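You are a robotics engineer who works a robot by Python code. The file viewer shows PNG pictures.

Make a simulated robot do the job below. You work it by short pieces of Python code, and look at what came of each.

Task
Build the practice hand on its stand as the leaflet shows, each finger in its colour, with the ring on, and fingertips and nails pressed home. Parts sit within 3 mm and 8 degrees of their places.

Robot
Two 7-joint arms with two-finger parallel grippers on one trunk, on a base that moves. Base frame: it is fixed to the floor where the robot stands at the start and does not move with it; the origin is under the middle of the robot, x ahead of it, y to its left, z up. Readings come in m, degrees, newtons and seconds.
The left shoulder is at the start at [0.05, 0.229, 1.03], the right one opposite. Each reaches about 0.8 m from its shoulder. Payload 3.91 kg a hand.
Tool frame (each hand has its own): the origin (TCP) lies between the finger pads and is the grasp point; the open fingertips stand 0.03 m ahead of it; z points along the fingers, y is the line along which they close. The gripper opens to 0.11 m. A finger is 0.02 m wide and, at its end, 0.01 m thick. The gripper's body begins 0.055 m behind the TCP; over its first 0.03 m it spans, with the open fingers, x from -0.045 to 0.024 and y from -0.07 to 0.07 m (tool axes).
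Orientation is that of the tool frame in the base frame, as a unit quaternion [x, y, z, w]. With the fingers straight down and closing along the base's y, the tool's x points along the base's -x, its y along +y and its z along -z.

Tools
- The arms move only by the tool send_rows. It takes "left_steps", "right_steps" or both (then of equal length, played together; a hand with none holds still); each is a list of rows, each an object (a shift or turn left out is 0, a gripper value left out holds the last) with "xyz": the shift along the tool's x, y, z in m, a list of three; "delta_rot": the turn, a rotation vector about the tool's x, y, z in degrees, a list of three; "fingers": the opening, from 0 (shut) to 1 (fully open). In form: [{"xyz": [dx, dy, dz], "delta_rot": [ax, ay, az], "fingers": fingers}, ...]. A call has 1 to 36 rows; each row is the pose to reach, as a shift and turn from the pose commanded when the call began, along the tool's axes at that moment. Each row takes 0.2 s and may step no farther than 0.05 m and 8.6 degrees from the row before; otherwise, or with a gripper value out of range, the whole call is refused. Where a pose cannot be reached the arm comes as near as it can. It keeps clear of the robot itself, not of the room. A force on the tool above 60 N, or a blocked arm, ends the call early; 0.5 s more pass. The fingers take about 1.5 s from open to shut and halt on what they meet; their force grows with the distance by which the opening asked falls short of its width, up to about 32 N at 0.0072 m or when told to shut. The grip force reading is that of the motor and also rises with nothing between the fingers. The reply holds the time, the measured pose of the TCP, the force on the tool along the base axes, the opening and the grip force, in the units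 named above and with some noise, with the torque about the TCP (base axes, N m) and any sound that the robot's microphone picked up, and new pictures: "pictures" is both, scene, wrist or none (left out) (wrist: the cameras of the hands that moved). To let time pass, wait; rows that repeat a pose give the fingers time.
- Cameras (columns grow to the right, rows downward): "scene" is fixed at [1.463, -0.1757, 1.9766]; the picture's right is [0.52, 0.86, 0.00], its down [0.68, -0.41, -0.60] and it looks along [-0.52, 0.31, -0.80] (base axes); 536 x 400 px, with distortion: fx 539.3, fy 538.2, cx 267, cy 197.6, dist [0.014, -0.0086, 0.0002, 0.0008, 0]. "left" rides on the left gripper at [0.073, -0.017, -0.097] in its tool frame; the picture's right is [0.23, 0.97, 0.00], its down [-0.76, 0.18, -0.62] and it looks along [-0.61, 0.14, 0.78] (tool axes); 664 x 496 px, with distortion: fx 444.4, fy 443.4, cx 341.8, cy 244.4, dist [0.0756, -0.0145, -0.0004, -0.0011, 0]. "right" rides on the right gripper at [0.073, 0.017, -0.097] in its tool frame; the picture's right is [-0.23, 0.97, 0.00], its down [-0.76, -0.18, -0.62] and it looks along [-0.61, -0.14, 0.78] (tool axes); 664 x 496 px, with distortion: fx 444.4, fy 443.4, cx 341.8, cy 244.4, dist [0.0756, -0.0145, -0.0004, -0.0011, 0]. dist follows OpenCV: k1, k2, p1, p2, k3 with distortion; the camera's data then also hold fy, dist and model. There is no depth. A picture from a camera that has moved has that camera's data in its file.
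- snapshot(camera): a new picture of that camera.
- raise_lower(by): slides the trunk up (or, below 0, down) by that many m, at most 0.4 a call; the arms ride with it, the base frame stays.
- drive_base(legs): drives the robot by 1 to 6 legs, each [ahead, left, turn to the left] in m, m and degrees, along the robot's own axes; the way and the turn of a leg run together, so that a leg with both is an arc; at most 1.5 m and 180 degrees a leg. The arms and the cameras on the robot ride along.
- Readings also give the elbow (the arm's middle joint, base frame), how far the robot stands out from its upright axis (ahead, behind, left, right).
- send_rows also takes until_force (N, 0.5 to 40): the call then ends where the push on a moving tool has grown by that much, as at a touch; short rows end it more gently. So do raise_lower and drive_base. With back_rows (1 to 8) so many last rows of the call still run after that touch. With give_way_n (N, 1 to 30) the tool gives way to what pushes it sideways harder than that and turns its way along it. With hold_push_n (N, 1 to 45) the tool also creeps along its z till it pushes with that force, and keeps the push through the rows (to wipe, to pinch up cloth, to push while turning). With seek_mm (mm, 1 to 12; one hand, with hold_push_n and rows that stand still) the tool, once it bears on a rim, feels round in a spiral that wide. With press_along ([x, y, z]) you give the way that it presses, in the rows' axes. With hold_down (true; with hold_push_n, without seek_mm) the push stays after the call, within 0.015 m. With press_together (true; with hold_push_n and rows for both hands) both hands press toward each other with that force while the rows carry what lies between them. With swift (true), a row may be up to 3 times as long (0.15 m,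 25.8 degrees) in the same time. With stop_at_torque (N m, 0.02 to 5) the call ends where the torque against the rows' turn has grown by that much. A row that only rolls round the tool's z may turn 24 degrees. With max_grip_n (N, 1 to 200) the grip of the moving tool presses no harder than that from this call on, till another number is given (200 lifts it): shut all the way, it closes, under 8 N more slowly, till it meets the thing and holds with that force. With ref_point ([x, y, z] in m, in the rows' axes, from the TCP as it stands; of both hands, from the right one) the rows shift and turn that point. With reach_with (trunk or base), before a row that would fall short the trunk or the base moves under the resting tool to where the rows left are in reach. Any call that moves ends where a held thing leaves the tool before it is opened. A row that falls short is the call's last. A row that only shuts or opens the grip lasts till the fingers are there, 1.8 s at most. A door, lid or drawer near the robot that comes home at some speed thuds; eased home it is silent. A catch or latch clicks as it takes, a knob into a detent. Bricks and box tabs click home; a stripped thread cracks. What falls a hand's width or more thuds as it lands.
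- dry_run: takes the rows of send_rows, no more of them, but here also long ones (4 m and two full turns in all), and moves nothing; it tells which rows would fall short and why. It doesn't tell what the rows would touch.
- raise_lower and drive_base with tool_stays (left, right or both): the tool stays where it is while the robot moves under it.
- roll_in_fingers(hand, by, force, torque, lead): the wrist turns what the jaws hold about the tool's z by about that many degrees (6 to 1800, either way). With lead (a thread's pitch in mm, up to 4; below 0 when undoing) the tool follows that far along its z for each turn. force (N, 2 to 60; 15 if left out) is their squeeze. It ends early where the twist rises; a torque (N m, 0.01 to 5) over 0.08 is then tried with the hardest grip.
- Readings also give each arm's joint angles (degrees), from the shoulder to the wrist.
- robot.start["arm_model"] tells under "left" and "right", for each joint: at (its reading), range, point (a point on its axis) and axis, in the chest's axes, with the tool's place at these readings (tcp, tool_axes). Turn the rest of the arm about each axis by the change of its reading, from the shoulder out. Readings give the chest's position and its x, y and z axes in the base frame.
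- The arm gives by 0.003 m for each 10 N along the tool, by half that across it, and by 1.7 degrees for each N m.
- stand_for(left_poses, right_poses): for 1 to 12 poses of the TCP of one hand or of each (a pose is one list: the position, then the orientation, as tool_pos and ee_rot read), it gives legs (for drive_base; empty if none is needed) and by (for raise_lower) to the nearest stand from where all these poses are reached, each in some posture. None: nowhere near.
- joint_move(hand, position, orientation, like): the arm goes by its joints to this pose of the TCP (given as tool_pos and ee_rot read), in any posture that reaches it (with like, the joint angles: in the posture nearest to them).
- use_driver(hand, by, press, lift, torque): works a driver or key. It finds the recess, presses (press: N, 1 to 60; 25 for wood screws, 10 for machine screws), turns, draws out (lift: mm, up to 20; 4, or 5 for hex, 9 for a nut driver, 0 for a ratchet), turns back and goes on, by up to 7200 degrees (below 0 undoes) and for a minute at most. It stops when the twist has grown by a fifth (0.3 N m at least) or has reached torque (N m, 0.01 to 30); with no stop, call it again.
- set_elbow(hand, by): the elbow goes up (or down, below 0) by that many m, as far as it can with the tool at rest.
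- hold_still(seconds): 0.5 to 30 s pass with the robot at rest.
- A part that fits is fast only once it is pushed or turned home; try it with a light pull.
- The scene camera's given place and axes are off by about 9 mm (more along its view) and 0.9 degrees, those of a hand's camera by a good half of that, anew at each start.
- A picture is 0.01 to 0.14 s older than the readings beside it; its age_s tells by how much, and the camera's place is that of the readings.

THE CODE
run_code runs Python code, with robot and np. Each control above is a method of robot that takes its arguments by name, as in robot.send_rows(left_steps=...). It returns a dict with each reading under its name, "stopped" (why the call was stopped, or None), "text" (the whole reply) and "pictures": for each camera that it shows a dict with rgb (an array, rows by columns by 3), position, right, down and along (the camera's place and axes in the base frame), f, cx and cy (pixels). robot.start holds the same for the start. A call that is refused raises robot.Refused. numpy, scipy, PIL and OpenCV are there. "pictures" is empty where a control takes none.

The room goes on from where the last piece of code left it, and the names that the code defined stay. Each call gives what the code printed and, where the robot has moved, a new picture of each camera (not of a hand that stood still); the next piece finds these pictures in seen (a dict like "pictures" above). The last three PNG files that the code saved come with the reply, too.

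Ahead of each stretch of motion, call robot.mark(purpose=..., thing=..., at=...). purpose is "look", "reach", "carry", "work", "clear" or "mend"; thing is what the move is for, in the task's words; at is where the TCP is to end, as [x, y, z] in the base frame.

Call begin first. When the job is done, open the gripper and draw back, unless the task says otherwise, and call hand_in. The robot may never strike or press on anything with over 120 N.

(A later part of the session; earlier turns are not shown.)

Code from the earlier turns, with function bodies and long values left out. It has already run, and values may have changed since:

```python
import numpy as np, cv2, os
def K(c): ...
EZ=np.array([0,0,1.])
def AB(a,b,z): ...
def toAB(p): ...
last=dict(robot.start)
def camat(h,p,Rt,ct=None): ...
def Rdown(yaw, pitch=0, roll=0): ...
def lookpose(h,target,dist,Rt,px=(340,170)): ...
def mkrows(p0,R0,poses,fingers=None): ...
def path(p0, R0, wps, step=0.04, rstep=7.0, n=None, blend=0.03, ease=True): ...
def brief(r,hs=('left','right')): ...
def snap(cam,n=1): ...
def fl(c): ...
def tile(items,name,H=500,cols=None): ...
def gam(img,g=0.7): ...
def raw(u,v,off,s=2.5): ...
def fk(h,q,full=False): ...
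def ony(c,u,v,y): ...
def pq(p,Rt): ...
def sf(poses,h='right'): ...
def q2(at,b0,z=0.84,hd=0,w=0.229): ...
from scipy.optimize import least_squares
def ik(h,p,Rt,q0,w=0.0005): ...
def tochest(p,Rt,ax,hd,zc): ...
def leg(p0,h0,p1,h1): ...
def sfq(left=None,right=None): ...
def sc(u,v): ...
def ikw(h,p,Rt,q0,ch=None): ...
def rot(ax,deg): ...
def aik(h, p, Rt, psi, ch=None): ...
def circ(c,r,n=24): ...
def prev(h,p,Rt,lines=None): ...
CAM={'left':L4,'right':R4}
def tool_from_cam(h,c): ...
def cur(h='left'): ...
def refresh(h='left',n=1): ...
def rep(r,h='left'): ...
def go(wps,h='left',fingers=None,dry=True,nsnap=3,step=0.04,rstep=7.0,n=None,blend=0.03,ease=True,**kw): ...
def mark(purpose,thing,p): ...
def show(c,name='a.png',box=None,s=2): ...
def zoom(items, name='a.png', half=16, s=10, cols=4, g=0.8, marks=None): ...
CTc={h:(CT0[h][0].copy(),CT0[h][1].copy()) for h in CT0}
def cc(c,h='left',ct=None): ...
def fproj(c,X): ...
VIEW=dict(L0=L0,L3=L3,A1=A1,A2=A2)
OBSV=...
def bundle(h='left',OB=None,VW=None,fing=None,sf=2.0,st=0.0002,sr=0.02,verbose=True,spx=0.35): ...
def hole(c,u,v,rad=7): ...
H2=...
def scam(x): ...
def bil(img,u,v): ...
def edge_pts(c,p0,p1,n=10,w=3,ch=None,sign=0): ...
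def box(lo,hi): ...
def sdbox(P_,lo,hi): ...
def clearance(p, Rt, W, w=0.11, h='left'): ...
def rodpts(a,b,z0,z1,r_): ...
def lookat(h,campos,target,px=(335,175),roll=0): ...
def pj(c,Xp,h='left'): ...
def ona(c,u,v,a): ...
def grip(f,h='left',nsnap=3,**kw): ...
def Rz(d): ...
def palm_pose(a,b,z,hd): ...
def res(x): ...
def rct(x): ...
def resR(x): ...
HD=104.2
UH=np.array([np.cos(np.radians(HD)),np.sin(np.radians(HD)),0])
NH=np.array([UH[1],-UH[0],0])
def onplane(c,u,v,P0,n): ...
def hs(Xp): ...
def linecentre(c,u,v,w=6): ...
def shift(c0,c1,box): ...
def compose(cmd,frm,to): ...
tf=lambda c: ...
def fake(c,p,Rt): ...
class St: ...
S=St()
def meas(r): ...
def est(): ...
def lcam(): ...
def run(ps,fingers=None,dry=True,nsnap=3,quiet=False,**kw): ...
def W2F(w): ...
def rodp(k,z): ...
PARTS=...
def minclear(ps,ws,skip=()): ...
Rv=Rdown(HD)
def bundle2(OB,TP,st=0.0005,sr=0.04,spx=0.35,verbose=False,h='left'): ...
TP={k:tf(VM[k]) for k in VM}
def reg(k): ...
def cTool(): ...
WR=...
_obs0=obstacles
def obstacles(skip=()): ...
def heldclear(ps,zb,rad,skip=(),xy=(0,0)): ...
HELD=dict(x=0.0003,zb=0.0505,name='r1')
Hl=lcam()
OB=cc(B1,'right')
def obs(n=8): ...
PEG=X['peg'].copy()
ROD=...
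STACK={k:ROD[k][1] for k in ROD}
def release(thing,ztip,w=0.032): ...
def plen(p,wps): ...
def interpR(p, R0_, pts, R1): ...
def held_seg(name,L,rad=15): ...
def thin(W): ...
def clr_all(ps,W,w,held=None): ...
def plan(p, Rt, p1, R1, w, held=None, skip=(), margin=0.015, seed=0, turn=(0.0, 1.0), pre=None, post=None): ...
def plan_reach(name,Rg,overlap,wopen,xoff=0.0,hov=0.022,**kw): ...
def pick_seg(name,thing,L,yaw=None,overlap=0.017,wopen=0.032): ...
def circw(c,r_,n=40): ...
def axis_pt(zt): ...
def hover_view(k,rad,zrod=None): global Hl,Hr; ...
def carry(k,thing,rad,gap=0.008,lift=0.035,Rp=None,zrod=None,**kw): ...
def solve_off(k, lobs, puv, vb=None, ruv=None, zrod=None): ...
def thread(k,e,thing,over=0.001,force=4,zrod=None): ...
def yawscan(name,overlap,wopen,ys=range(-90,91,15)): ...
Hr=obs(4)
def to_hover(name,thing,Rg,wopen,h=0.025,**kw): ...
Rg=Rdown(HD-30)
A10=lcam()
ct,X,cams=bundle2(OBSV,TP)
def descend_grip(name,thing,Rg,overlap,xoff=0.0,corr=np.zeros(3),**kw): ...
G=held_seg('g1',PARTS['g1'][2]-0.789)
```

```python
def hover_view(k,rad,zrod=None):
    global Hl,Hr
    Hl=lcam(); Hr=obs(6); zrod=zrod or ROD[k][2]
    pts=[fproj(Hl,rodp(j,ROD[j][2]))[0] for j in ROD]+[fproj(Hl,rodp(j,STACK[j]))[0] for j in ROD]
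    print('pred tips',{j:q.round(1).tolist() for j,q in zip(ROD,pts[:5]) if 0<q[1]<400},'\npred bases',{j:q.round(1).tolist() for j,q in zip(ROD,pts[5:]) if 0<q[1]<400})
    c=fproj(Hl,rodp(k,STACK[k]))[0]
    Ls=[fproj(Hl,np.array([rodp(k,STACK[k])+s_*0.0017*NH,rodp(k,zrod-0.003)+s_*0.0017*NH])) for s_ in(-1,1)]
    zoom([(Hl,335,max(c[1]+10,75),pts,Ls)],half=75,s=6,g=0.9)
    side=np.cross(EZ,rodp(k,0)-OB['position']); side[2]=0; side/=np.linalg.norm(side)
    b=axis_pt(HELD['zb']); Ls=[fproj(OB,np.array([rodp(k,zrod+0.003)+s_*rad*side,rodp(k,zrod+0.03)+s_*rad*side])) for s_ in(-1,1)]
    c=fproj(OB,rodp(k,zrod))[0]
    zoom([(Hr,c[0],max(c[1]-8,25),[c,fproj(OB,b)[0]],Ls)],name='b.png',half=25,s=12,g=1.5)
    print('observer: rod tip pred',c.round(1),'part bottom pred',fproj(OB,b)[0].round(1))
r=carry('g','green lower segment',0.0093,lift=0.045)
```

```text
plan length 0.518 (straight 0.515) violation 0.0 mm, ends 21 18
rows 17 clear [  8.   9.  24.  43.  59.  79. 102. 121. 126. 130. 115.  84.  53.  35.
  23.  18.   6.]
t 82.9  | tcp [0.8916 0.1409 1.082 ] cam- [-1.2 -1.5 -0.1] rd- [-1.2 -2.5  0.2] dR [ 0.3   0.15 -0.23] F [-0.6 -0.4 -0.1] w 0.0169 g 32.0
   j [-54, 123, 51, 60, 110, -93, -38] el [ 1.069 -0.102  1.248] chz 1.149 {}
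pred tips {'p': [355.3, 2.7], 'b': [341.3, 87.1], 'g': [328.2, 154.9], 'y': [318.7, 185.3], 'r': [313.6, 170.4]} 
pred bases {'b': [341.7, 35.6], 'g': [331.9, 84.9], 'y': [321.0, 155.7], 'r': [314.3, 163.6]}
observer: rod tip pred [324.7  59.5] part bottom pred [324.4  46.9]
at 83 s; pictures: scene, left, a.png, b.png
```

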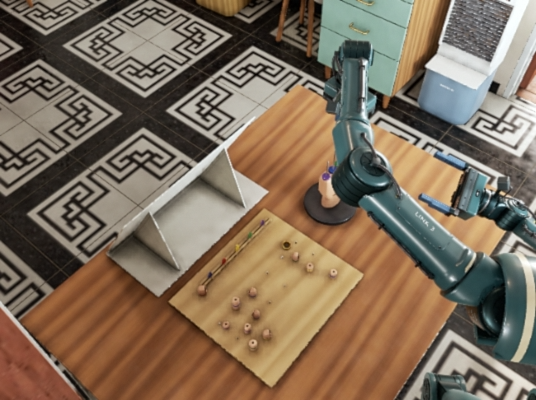

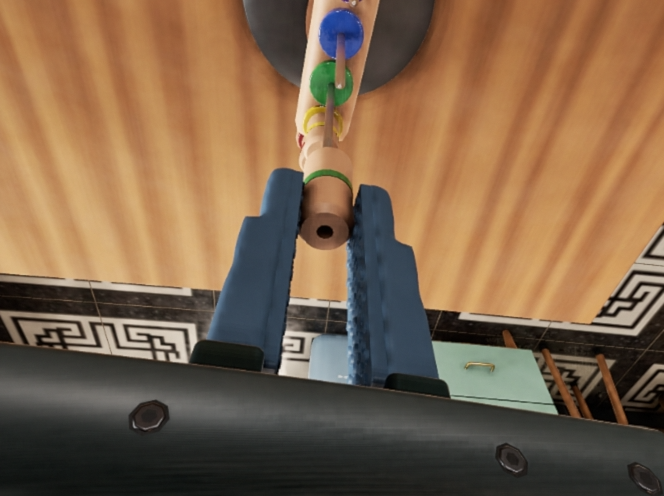

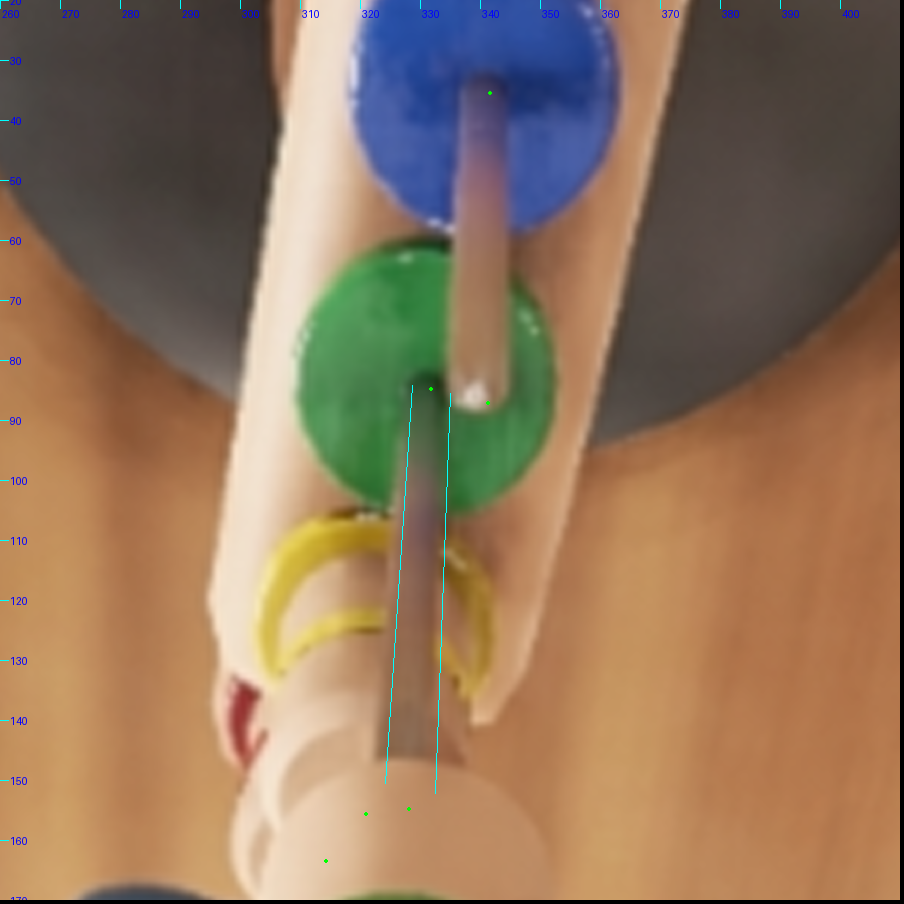

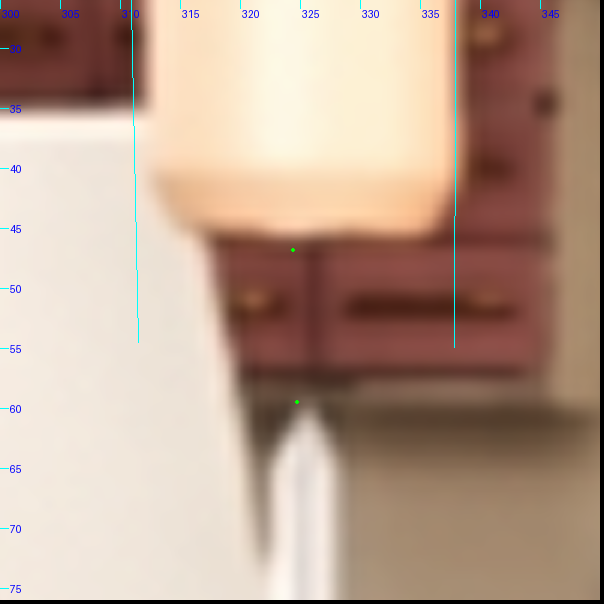

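```python
T=lambda k:rodp(k,ROD[k][2]); Bs=lambda k:rodp(k,STACK[k])
e=solve_off('g',[(Bs('b'),(340.6,35.3)),(T('b'),(339.6,85.6)),(Bs('g'),(331,84.3))],(325.25,32),45.6,ruv=(325.4,67))
r=thread('g',e,'green lower segment onto its rod'); Hr=obs(4); zoom([(Hr,325,130)],half=70,s=5,g=1.1)
```

```text
tool err u,n,z [-0.07 -0.56  0.89] dx,dzb [0.26 0.06] part-rod u,n,z [-0.25 -0.75  8.84] res [-0.1 -0.5  0.3  0.7 -0.2 -0.2  0.2 -0.  -0.4 -0.1  0.6  0.4  0.1] du 0.49
t 87.0  | tcp [0.8923 0.1411 0.9943] cam- [0.3 0.2 1. ] rd- [-0.8 -0.1  1.3] dR [ 0.26 -0.07 -0.29] F [-0.2 -0.3  0.7] w 0.0169 g 31.9
   j [-57, 123, 40, 65, 115, -79, -38] el [ 1.064 -0.099  1.236] chz 1.1487 {}
dropped 87.7 of 87.8 mm
at 87 s; pictures: scene, left, a.png
```

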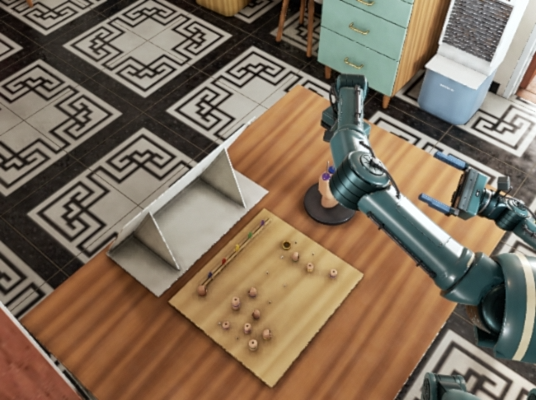

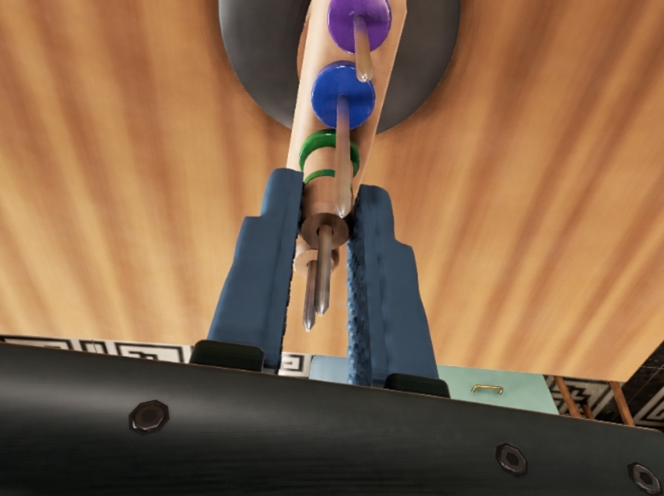

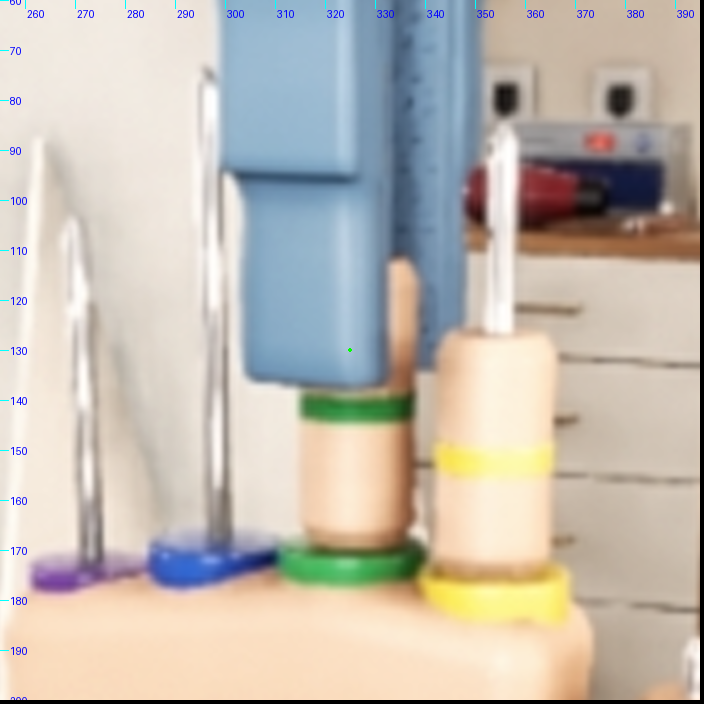

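```python
WO=0.032
def pick_seg(name,thing,yaw=0,overlap=0.017):
    Rg=Rdown(HD+yaw); ps,tgt=plan_reach(name,Rg,overlap,WO,margin=0.028)
    mark('reach',thing,tgt); r=run(ps+[ps[-1]],fingers=[None]*len(ps)+[0],nsnap=4)
    G=held_seg(name,PARTS[name][2]-0.789); zoom([(G,330,215,[HELD['uv']])],half=80,s=3,name='c.png'); VIEW['G'+name]=CAM['left']; TP['G'+name]=(0.6*S.p+0.4*meas(last),tf(CAM['left'])[1])
    assert 0.012<r['left_gripper_width']<0.021 and abs(HELD['x'])<0.003 and abs(HELD['y'])<0.001; return G
r=release('green lower segment',ROD['g'][2]+0.012); STACK['g']=0.9396+0.0425
G=pick_seg('b1','blue lower segment')
r=carry('b','blue lower segment',0.009,lift=0.04)
```

```text
t 88.8  | tcp [0.8924 0.141  1.0597] cam- [ 0.5 -0.   1.3] rd- [ 0.6 -1.6  1.1] dR [ 0.31 -0.02 -0.27] F [-0.3  0.5  0.6] w 0.0322 g 0.1
plan length 0.447 (straight 0.443) violation 0.0 mm, ends 19 35
reach b1 rows 15 clear mm [ 21.  27.  39.  69.  99. 116. 116. 115.  96.  72.  57.  40.  27.  16.
  14.]
t 92.9  | tcp [ 0.901  -0.2693  0.8404] cam- [-0.6 -0.4 -0.9] rd- [ 0.8 -1.3 -0. ] dR [ 0.24 -0.08 -0.34] F [-0.1 -0.4  0.5] w 0.0165 g 31.7
   j [-43, 53, 61, 76, 62, -94, -80] el [ 1.193 -0.336  1.019] chz 1.1483 {}
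hole in tool [ 0.0128 -0.1569 12.9598]
plan length 0.437 (straight 0.435) violation 0.0 mm, ends 36 18
rows 15 clear [ 22.  31.  28.  40.  63.  95. 104. 116. 116. 100.  69.  38.  28.  19.
   7.]
t 96.3  | tcp [0.8895 0.1174 1.0679] cam- [ 1.2  2.1 -0.7] rd- [-0.3  0.2 -0. ] dR [ 0.3  -0.08 -0.29] F [ 1.4  0.1 -0.1] w 0.0164 g 31.8
   j [-50, 120, 46, 64, 110, -91, -39] el [ 1.069 -0.125  1.244] chz 1.148 {}
pred tips {'p': [342.8, 78.9], 'b': [329.0, 160.3], 'g': [316.7, 222.8], 'y': [308.9, 243.8], 'r': [307.0, 213.9]} 
pred bases {'p': [343.2, 39.2], 'b': [332.8, 93.2], 'g': [320.4, 178.1], 'y': [312.4, 209.3], 'r': [307.9, 206.2]}
observer: rod tip pred [295.6  72.8] part bottom pred [295.3  60.9]
at 96 s; pictures: scene, left, c.png, a.png, b.png
```

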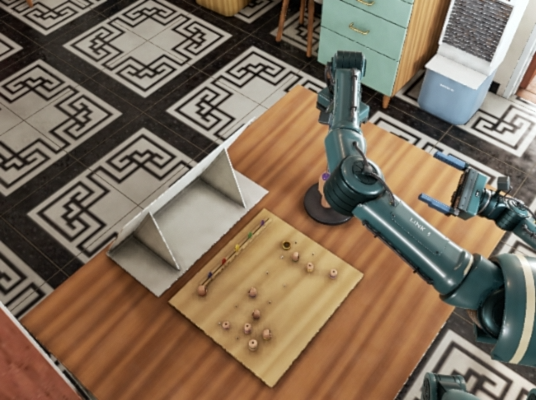

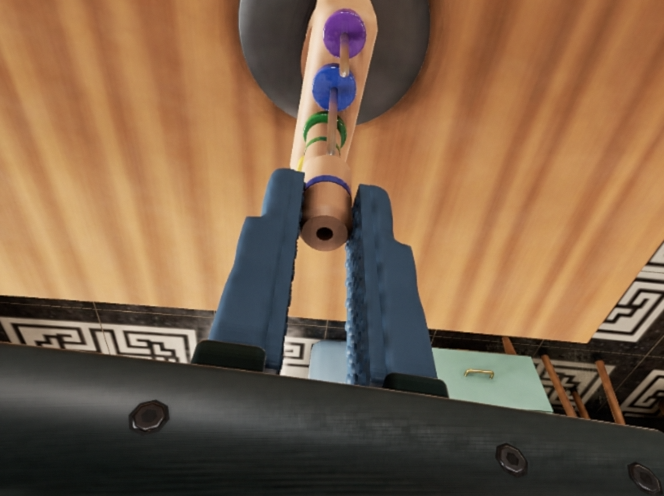

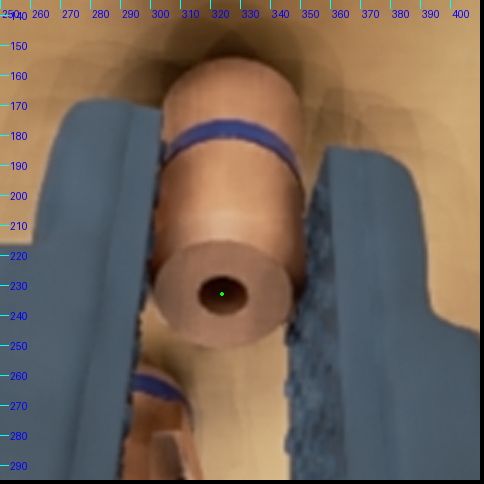

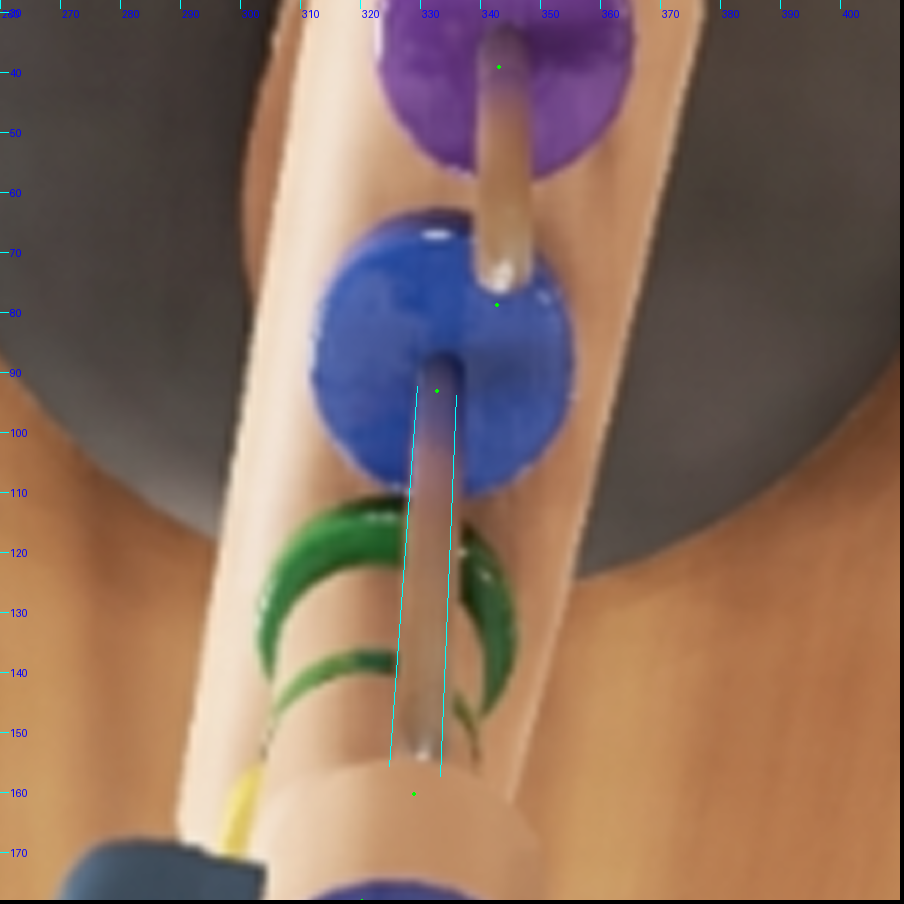

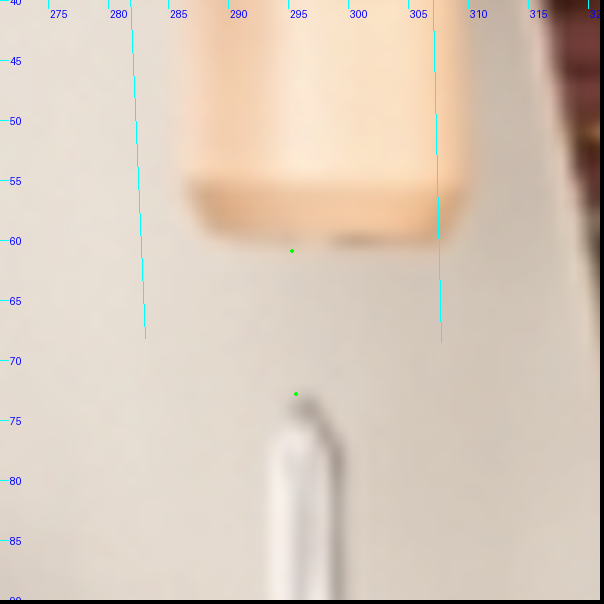

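```python
e=solve_off('b',[(Bs('p'),(343.7,35.3)),(T('p'),(343.5,75)),(Bs('b'),(333.6,89.5)),(T('b'),(330.3,154))],(298.15,50),60.2,ruv=(296.6,82))
r=thread('b',e,'blue lower segment onto its rod'); Hr=obs(4); zoom([(Hr,310,130)],half=70,s=5,g=1.1)
```

```text
tool err u,n,z [1.49 0.03 1.28] dx,dzb [-0.35  0.65] part-rod u,n,z [2.18 0.2  8.61] res [ 0.3 -0.2  0.3 -1.6 -0.2 -0.1 -0.5  1.9 -0.2 -0.3 -0.2  1.   0.9 -0.6
  0.6] du 0.57
t 99.3 STOP stopped in row 13 (left hand): the force on the tool changed by as muc | tcp [0.8891 0.1152 1.0168] cam- [-0.3  0.6 -0.1] rd- [-0.7 -1.1 -0. ] dR [ 0.42  0.04 -0.31] F [-0.9  2.5 -0.6] w 0.0164 g 31.8
   j [-52, 118, 42, 68, 111, -84, -38] el [ 1.065 -0.128  1.231] chz 1.1498 {}
dropped 51.1 of 80.3 mm
at 99 s; pictures: scene, left, a.png
```

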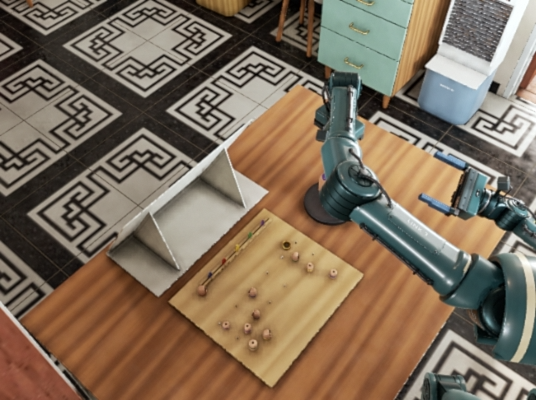

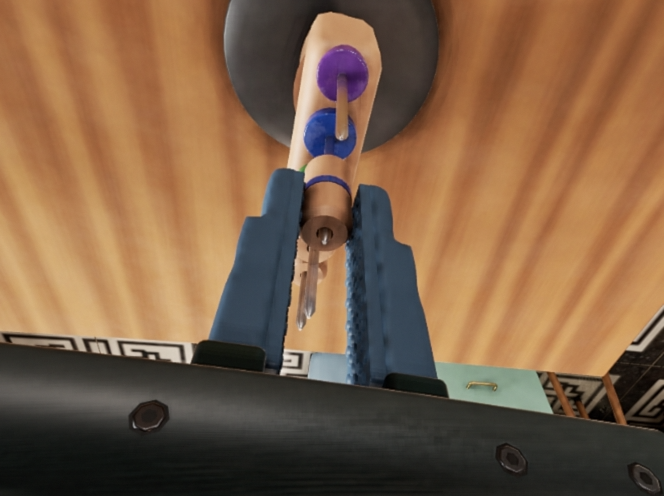

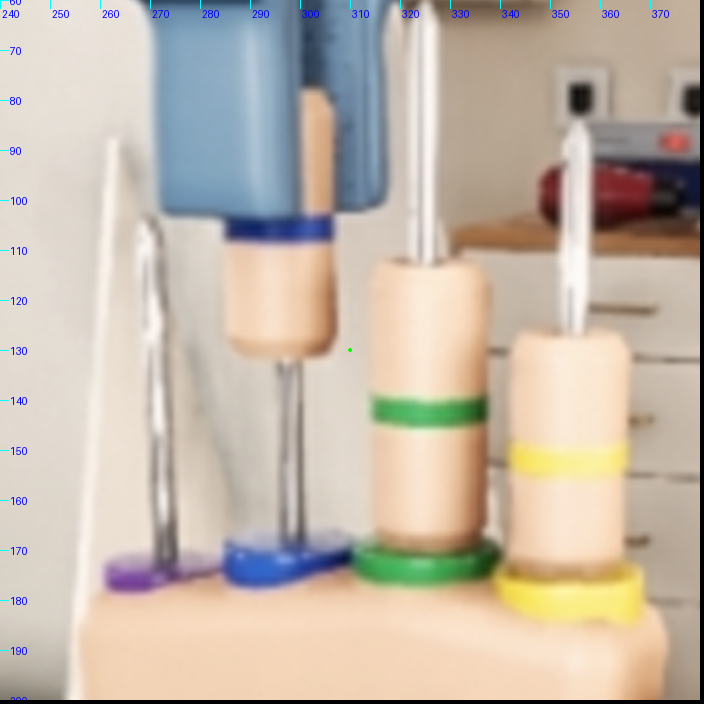

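```python
p,Rt=est(); d=0.0011*UH-0.0003*NH
zb=hs(onplane(OB,296,131.6,PEG+0.007*NH,NH))[2]; print(zb); drop=zb-STACK['b']+0.001
mark('carry','blue lower segment onto its rod',p+d-drop*EZ)
r=run([(p+d-0.003*EZ,Rt)]+path(p+d-0.003*EZ,Rt,[(p+d-drop*EZ,Rt)],step=0.005,ease=False),until_force=6); print((p[2]-S.p[2])*1000,drop*1000)
Hr=obs(4); zoom([(Hr,310,130)],half=70,s=5,g=1.1)
```

```text
0.9674571396843498
t 101.1  | tcp [0.8889 0.1163 0.9869] cam- [-0.1 -0.7  0.8] rd- [-0.4 -1.3  0.5] dR [ 0.27  0.04 -0.21] F [-0.3 -0.1  2.1] w 0.0164 g 31.8
   j [-55, 118, 38, 68, 113, -78, -38] el [ 1.064 -0.123  1.232] chz 1.1513 {}
29.938415026291132 30.6571396843498
at 101 s; pictures: scene, left, a.png
```

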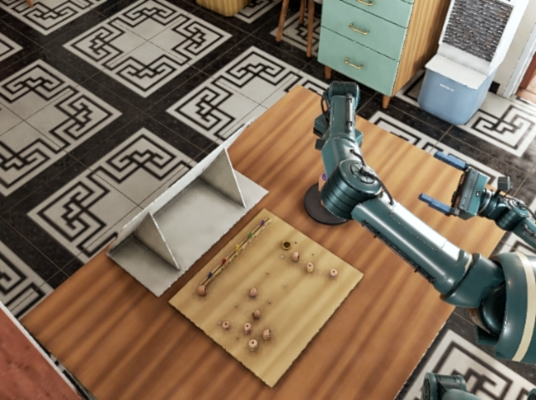

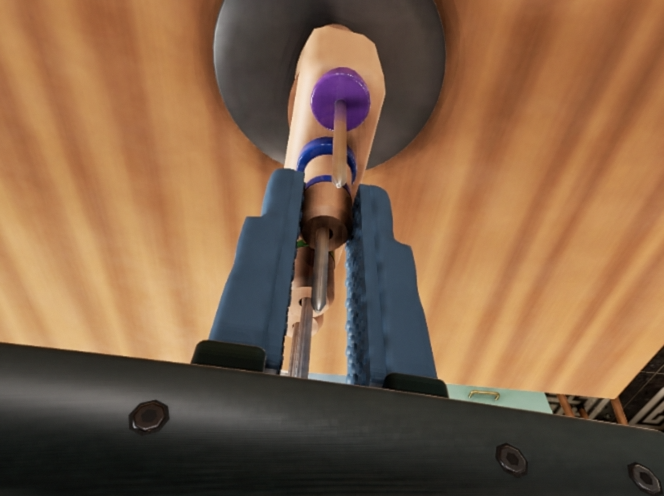

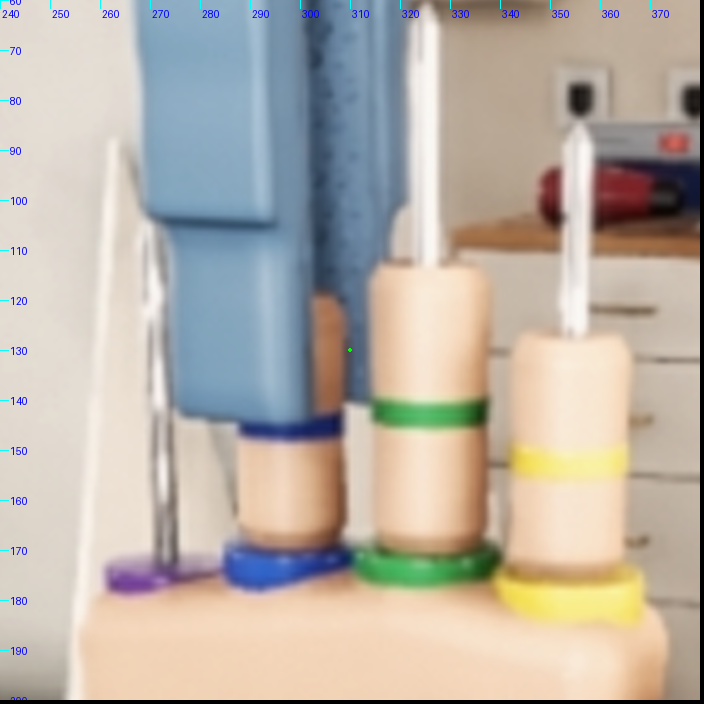

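```python
r=release('blue lower segment',ROD['b'][2]+0.012); STACK['b']=0.9378+0.0385
yawscan('p1',0.015,WO,range(-60,61,10)); yawscan('p1',0.012,WO,range(-60,61,10))
```

```text
t 102.8  | tcp [0.889  0.1163 1.0507] cam- [ 1.1  0.2 -0.4] rd- [0.2 0.7 1.2] dR [ 0.32  0.05 -0.22] F [-0.2  0.6  0.3] w 0.0323 g 0.1
p1 {-60: 0, -50: 0, -40: 0, -30: 0, -20: 0, -10: 0, 0: 0, 10: 3, 20: 5, 30: 6, 40: 5, 50: 4, 60: 7}
p1 {-60: 0, -50: 0, -40: 0, -30: 0, -20: 0, -10: 0, 0: 0, 10: 3, 20: 5, 30: 6, 40: 5, 50: 4, 60: 7}
at 103 s; pictures: scene, left
```

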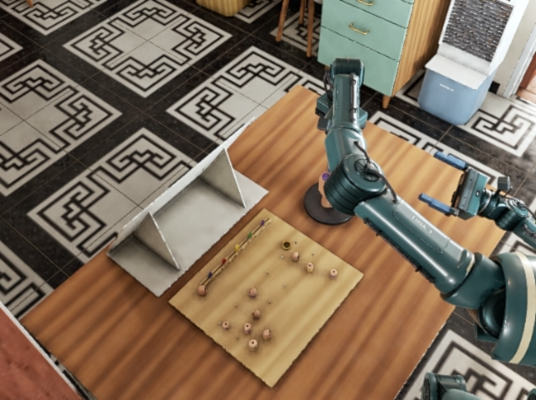

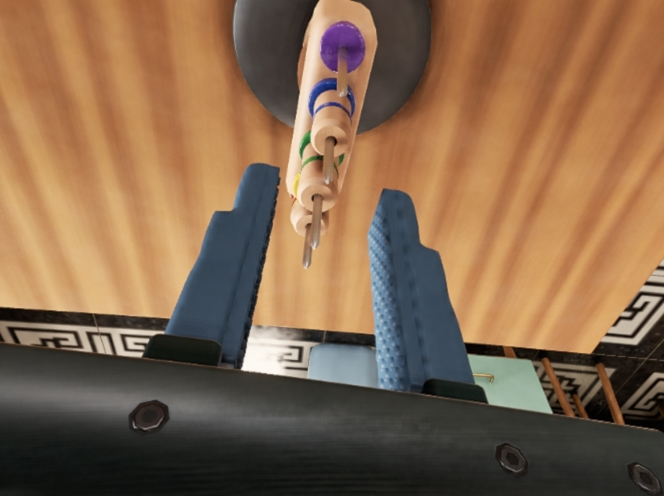

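```python
def pick_seg(name,thing,yaw=0,overlap=0.017,w=None):
    Rg=Rdown(HD+yaw); ps,tgt=plan_reach(name,Rg,overlap,w or WO,margin=0.028)
    mark('reach',thing,tgt); r=run(ps+[ps[-1]],fingers=[None if w is None else W2F(w)]*len(ps)+[0],nsnap=4)
    G=held_seg(name,PARTS[name][2]-0.789); zoom([(G,330,215,[HELD['uv']])],half=80,s=3,name='c.png'); VIEW['G'+name]=CAM['left']; TP['G'+name]=(0.6*S.p+0.4*meas(last),tf(CAM['left'])[1])
    assert 0.011<r['left_gripper_width']<0.021 and abs(HELD['x'])<0.003 and abs(HELD['y'])<0.001; return G
def carry(k,thing,rad,gap=0.007,lift=0.035,Rp=None,zrod=None,view=True,off=np.zeros(3),**kw):
    Rp=Rv if Rp is None else Rp; zrod=zrod or ROD[k][2]
    PARTS.pop(HELD['name'],None); p,Rt=est(); hov=rodp(k,zrod+gap+HELD['zb'])-Rp@[HELD['x'],0,0]+off; w=last['left_gripper_width']
    wps=[(p+lift*EZ,Rt)]+plan(p+lift*EZ,Rt,hov+0.016*EZ,Rp,w,held=(HELD['zb'],rad),margin=0.025,**kw)+[(hov+0.008*EZ,Rp)]
    ps=[(p+0.006*EZ,Rt)]+path(p+0.006*EZ,Rt,wps,step=0.04,blend=0.03)+[(hov+0.003*EZ,Rp),(hov,Rp)]; print('rows',len(ps),'clear',(clr_all(ps,obstacles(),w,(HELD['zb'],rad))*1000).round(0))
    mark('carry',thing,hov); r=run(ps,nsnap=4)
    if view: hover_view(k,rad,zrod)
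    return r
G=pick_seg('p1','purple lower segment',yaw=30,overlap=0.015,w=0.027)
r=carry('p','purple lower segment',0.008,lift=0.04)
```

```text
plan length 0.456 (straight 0.453) violation 0.0 mm, ends 18 35
reach p1 rows 16 clear mm [ 18.  27.  52.  86. 106. 129. 117. 112.  91.  72.  60.  44.  28.  17.
   9.   9.]
t 106.8  | tcp [ 0.9622 -0.2978  0.8324] cam- [0.1 0.1 0. ] rd- [ 0.  -1.2 -0.2] dR [ 0.24  0.07 -0.31] F [-0.1  1.4  0.1] w 0.0142 g 32.1
   j [-49, 41, 68, 90, 60, -96, -50] el [ 1.256 -0.359  0.998] chz 1.1489 {}
hole in tool [-0.2365 -0.6285 14.9658]
plan length 0.438 (straight 0.437) violation 0.0 mm, ends 27 15
rows 17 clear [ 13.  20.  25.  38.  59.  77. 102. 102. 113. 112.  95.  61.  30.  20.
  14.   9.   6.]
t 110.5  | tcp [0.8872 0.093  1.0373] cam- [ 0.   1.6 -0.1] rd- [-0.1  1.2  0.6] dR [ 0.17  0.39 -0.02] F [ 0.4 -0.  -1.2] w 0.0141 g 31.9
   j [-50, 114, 46, 70, 106, -89, -38] el [ 1.064 -0.149  1.225] chz 1.1486 {}
pred tips {'p': [327.0, 172.2], 'b': [312.5, 257.8], 'g': [300.0, 319.1], 'y': [293.6, 328.2], 'r': [294.7, 273.9]} 
pred bases {'p': [329.6, 112.6], 'b': [316.1, 208.6], 'g': [305.7, 259.0], 'y': [298.4, 283.6], 'r': [295.8, 264.4]}
observer: rod tip pred [269.4 102.5] part bottom pred [268.9  92.8]
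at 111 s; pictures: scene, left, c.png, a.png, b.png
```

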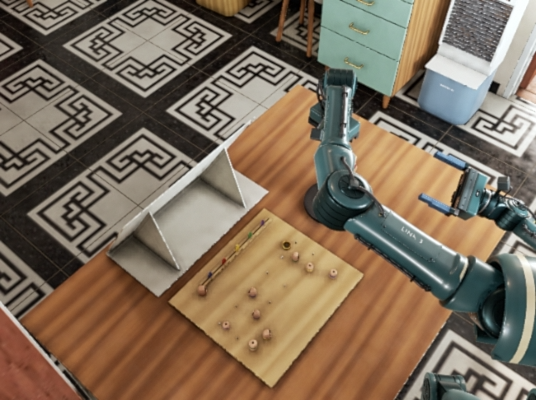

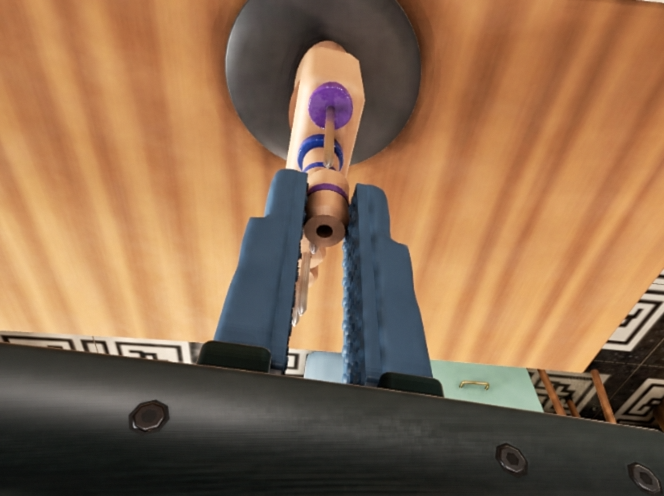

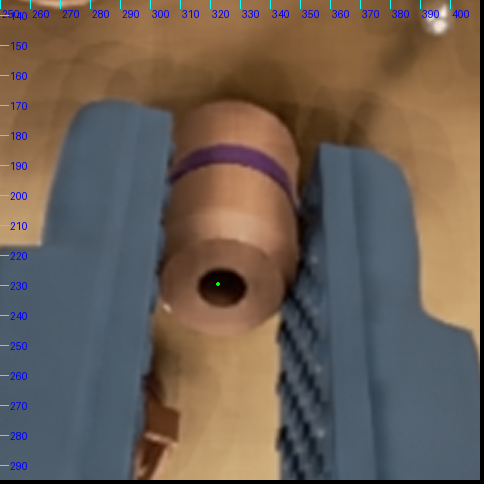

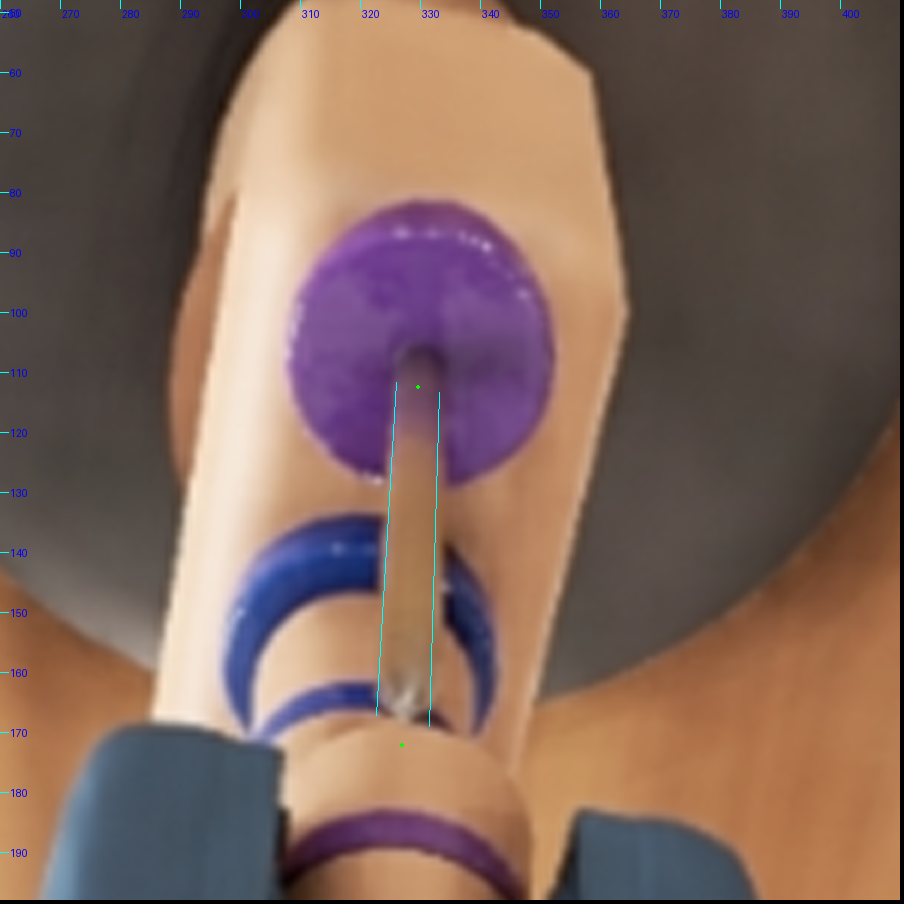

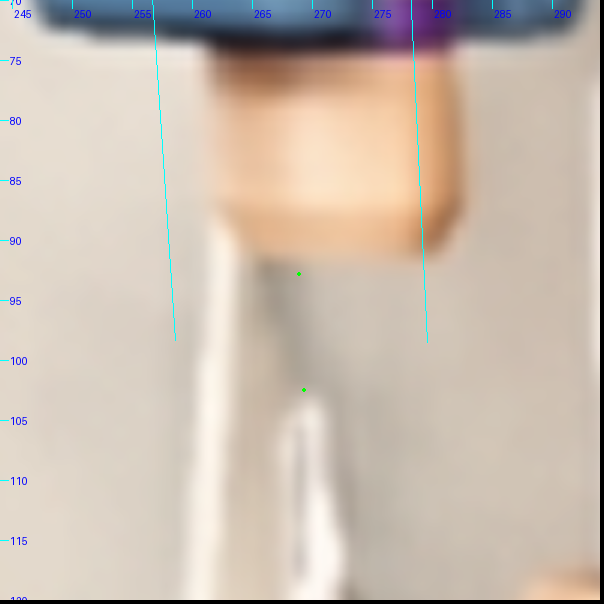

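```python
def solve_off(k,lobs,puv,vb=None,ruv=None,zrod=None):
    global TERR
    Rt=tf(CAM['left'])[1]; zrod=zrod or ROD[k][2]; du=0
    if ruv is not None: du=hs(onplane(OB,*ruv,PEG,NH))[0]-ROD[k][0]
    def f(x):
        d=x[:3]*1e-3; c=camat('left',S.p+d,Rt,CTc['left']); out=[(fproj(c,Xp)[0]-uv)/1.0 for Xp,uv in lobs]
        b=S.p+d+Rt@np.array([HELD['x']+x[3]*1e-3,0,HELD['zb']+x[4]*1e-3])
        q=fproj(OB,np.array([b,b+0.02*EZ])+du*UH); sl=(q[1,0]-q[0,0])/(q[1,1]-q[0,1]); out.append([(q[0,0]+sl*(puv[1]-q[0,1])-puv[0])/0.3])
        if vb is not None: out.append([(q[0,1]-vb)/0.7])
        return np.concatenate(out+[x[:3]/1.5,[x[3]/0.6,x[4]/1.0]])
    s=least_squares(f,np.zeros(5)); x=s.x; b=S.p+x[:3]*1e-3+Rt@np.array([HELD['x']+x[3]*1e-3,0,HELD['zb']+x[4]*1e-3]); e=b-rodp(k,zrod); TERR=x[:3]*1e-3
    print('tool err u,n,z',np.array([x[:3]@UH,x[:3]@NH,x[2]]).round(2),'dx,dzb',x[3:].round(2),'part-rod u,n,z',(np.array([e@UH,e@NH,e[2]])*1000).round(2),'res',s.fun.round(1),'du',round(du*1000,2))
    return e
def thread(k,e,thing,over=0.001,force=7,zrod=None,relax=0.4):
    p,Rt=est(); zrod=zrod or ROD[k][2]; d=-np.array([e[0],e[1],0]); drop=e[2]+zrod-STACK[k]+over; d2=d+relax*TERR*[1,1,0]
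    w0=(p+d-min(0.003,e[2]*0.4)*EZ,Rt); wps=[(p+d-(e[2]+0.004)*EZ,Rt),(p+d2-drop*EZ,Rt)]
    mark('carry',thing,wps[-1][0]); ps=[w0]+path(*w0,wps,step=0.005,ease=False,blend=0)
    r=run(ps,until_force=force); print('dropped %.1f of %.1f mm'%((p[2]-S.p[2])*1000,drop*1000)); return r
e=solve_off('p',[(Bs('p'),(330,108.6)),(T('p'),(327.2,166.3))],(272,82),91.2,ruv=(269.8,112))
r=thread('p',e,'purple lower segment onto its rod'); Hr=obs(4); zoom([(Hr,310,130)],half=70,s=5,g=1.1)
```

```text
tool err u,n,z [ 2.02 -0.37  0.55] dx,dzb [-0.64 -0.54] part-rod u,n,z [ 2.94 -0.63  8.17] res [-0.3 -0.8 -0.1  0.3 -0.5  0.3 -0.6  1.2  0.4 -1.1 -0.5] du -0.09
t 113.7  | tcp [0.8875 0.0909 0.9728] cam- [-0.5  0.7  1.9] rd- [-1.5 -0.1  2.1] dR [ 0.15  0.22 -0.04] F [1.1 0.7 3.5] w 0.0141 g 32.4
   j [-54, 113, 39, 72, 108, -78, -38] el [ 1.062 -0.147  1.22 ] chz 1.1512 {}
dropped 64.5 of 64.5 mm
at 114 s; pictures: scene, left, a.png
```

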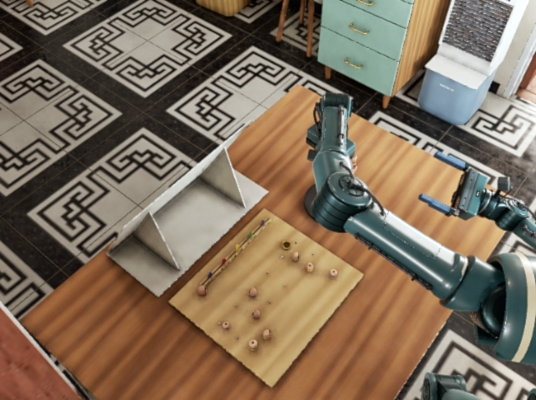

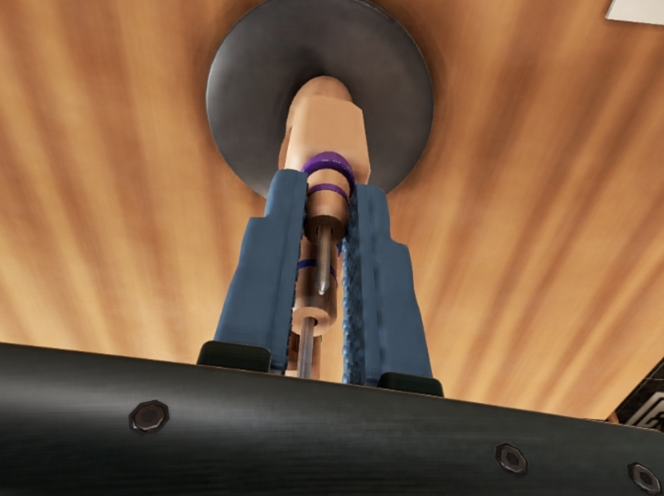

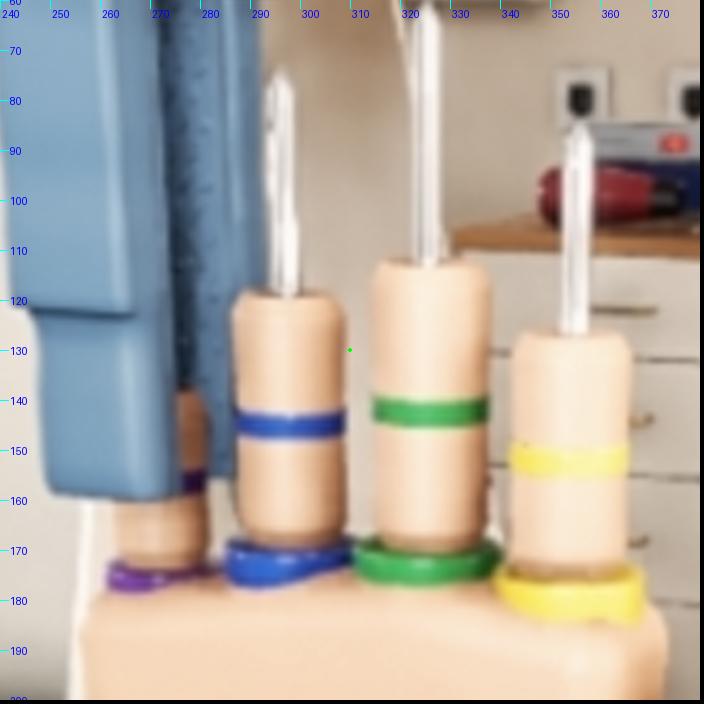

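```python
r=release('purple lower segment',ROD['p'][2]+0.012); Hr=obs(6)
for k,uv in dict(p=(271.5,138),b=(297.5,118.8),g=(325.5,112.2),y=(354.7,126.6),r=(394,200)).items(): print(k,hs(onplane(OB,*uv,PEG,NH))*1000)
zoom([(Hr,330,150)],half=85,s=5,g=1.1,name='d.png')
STACK['p']=0.9315+0.028
PINS=np.vstack([rodpts(a,b,0.785,0.796,0.0018) for a,b in((0.9552,-0.0367),(0.9003,-0.0368),(0.9006,-0.095),(0.9559,-0.1527),(0.9006,-0.153),(0.956,-0.2105),(0.9006,-0.327),(0.9006,-0.269))])
def obstacles(skip=()): return np.vstack([_obs0(skip),WR,PINS])
yawscan('y2',0.012,0.028,range(-60,61,15)); yawscan('g2',0.014,0.028,range(-60,61,15)); yawscan('b2',0.014,0.028,range(-60,61,15)); yawscan('p2',0.010,0.028,range(-60,61,15))
```

```text
t 115.9  | tcp [0.8876 0.0908 1.0286] cam- [ 1.6 -0.4 -0.9] rd- [ 1.5 -0.9 -0.6] dR [0.16 0.3  0.07] F [-0.1  0.3  0.6] w 0.0326 g 0.1
p [-35.4324   0.     959.9029]
b [-11.049   -0.     976.0478]
g [ 12.9251  -0.     982.0373]
y [ 36.6362   0.     973.0858]
r [ 69.648    0.     921.6554]
y2 {-60: 14, -45: 13, -30: 6, -15: 3, 0: 5, 15: 5, 30: 4, 45: 8, 60: 15}
g2 {-60: 3, -45: 10, -30: 15, -15: 19, 0: 20, 15: 16, 30: 11, 45: 5, 60: 0}
b2 {-60: 40, -45: 35, -30: 29, -15: 23, 0: 19, 15: 19, 30: 20, 45: 19, 60: 21}
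p2 {-60: 11, -45: 7, -30: 2, -15: 0, 0: 0, 15: 0, 30: 0, 45: 0, 60: 0}
at 116 s; pictures: scene, left, d.png
```

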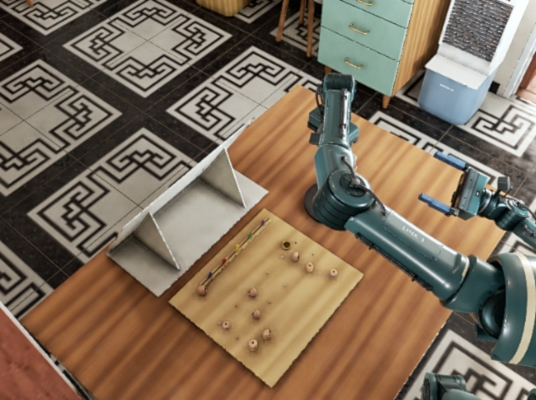

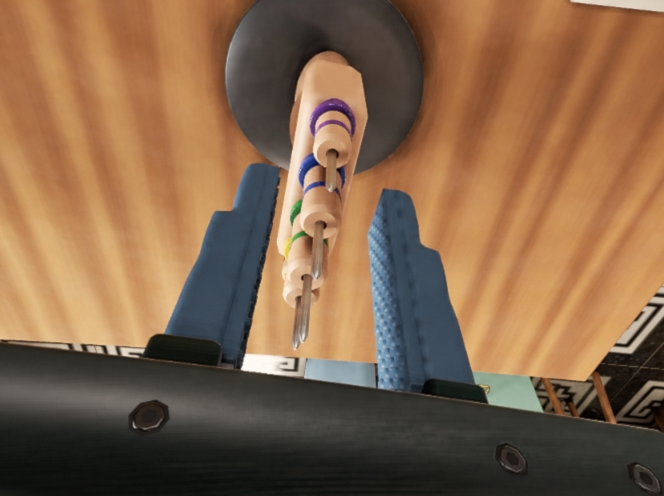

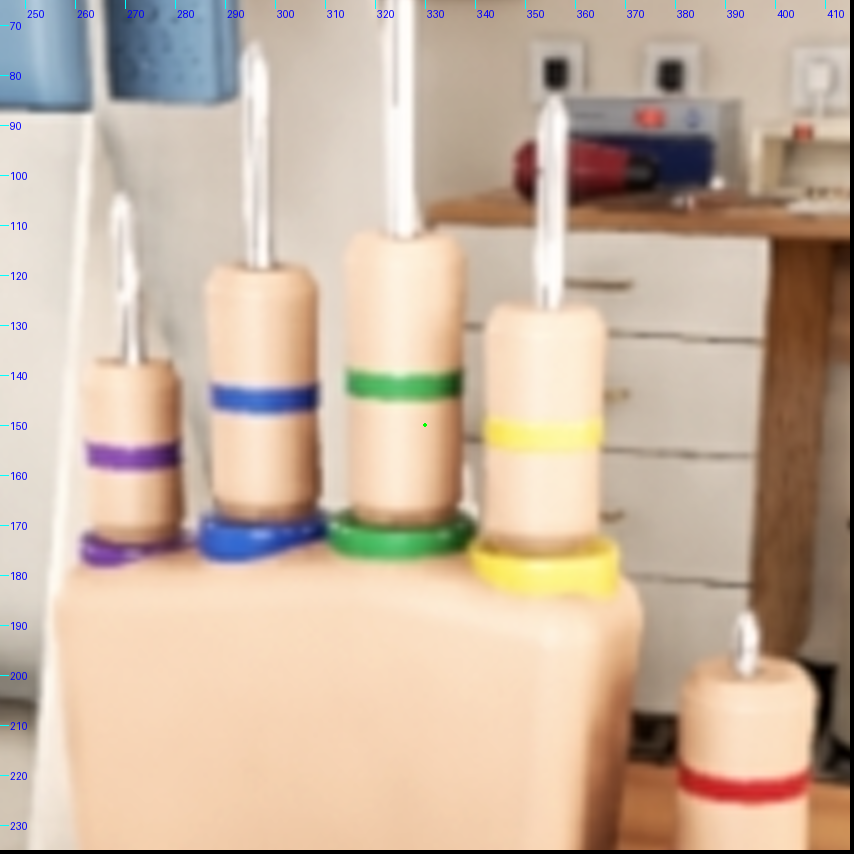

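```python
STACK.update(p=0.9599,b=0.976,g=0.982,y=0.9731,r=0.9217)
for k,u in dict(p=-0.0356,b=-0.0111,g=0.0129,y=0.0368,r=0.0698).items(): ROD[k]=(u,)+ROD[k][1:]
G=pick_seg('y2','yellow middle segment',yaw=-45,overlap=0.012,w=0.028)
r=carry('y','yellow middle segment',0.0088,lift=0.04)
```

```text
plan length 0.254 (straight 0.244) violation 0.0 mm, ends 18 32
reach y2 rows 11 clear mm [19. 28. 36. 35. 37. 57. 48. 24. 16. 13. 13.]
t 119.0  | tcp [ 0.9738 -0.0766  0.8276] cam- [ 0.5  0.1 -0.3] rd- [-0.2 -1.1 -0. ] dR [-0.   -0.1   0.12] F [0.4 0.4 0.2] w 0.0167 g 32.1
   j [-42, 64, 36, 102, 70, -86, -84] el [ 1.153 -0.314  1.048] chz 1.1512 {}
hole in tool [-0.2001  0.066  17.9746]
plan length 0.356 (straight 0.321) violation 0.0 mm, ends 27 16
rows 15 clear [14. 18. 38. 67. 60. 58. 57. 45. 32. 25. 25. 14. 13.  8.  5.]
t 122.5  | tcp [0.8939 0.1651 1.0478] cam- [ 0.8  1.5 -0.2] rd- [-1.2  0.2  0.4] dR [ 0.25  0.   -0.44] F [ 0.6 -0.6 -0.4] w 0.0167 g 32.1
   j [-56, 128, 43, 58, 118, -86, -39] el [ 1.073 -0.076  1.254] chz 1.149 {}
pred tips {'b': [359.3, 46.9], 'g': [341.2, 138.3], 'y': [327.5, 179.1], 'r': [319.3, 163.9]} 
pred bases {'b': [356.8, 18.8], 'g': [341.7, 94.8], 'y': [329.5, 143.1], 'r': [320.1, 155.0]}
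observer: rod tip pred [355.8  83.7] part bottom pred [356.   72.9]
at 122 s; pictures: scene, left, c.png, a.png, b.png
```

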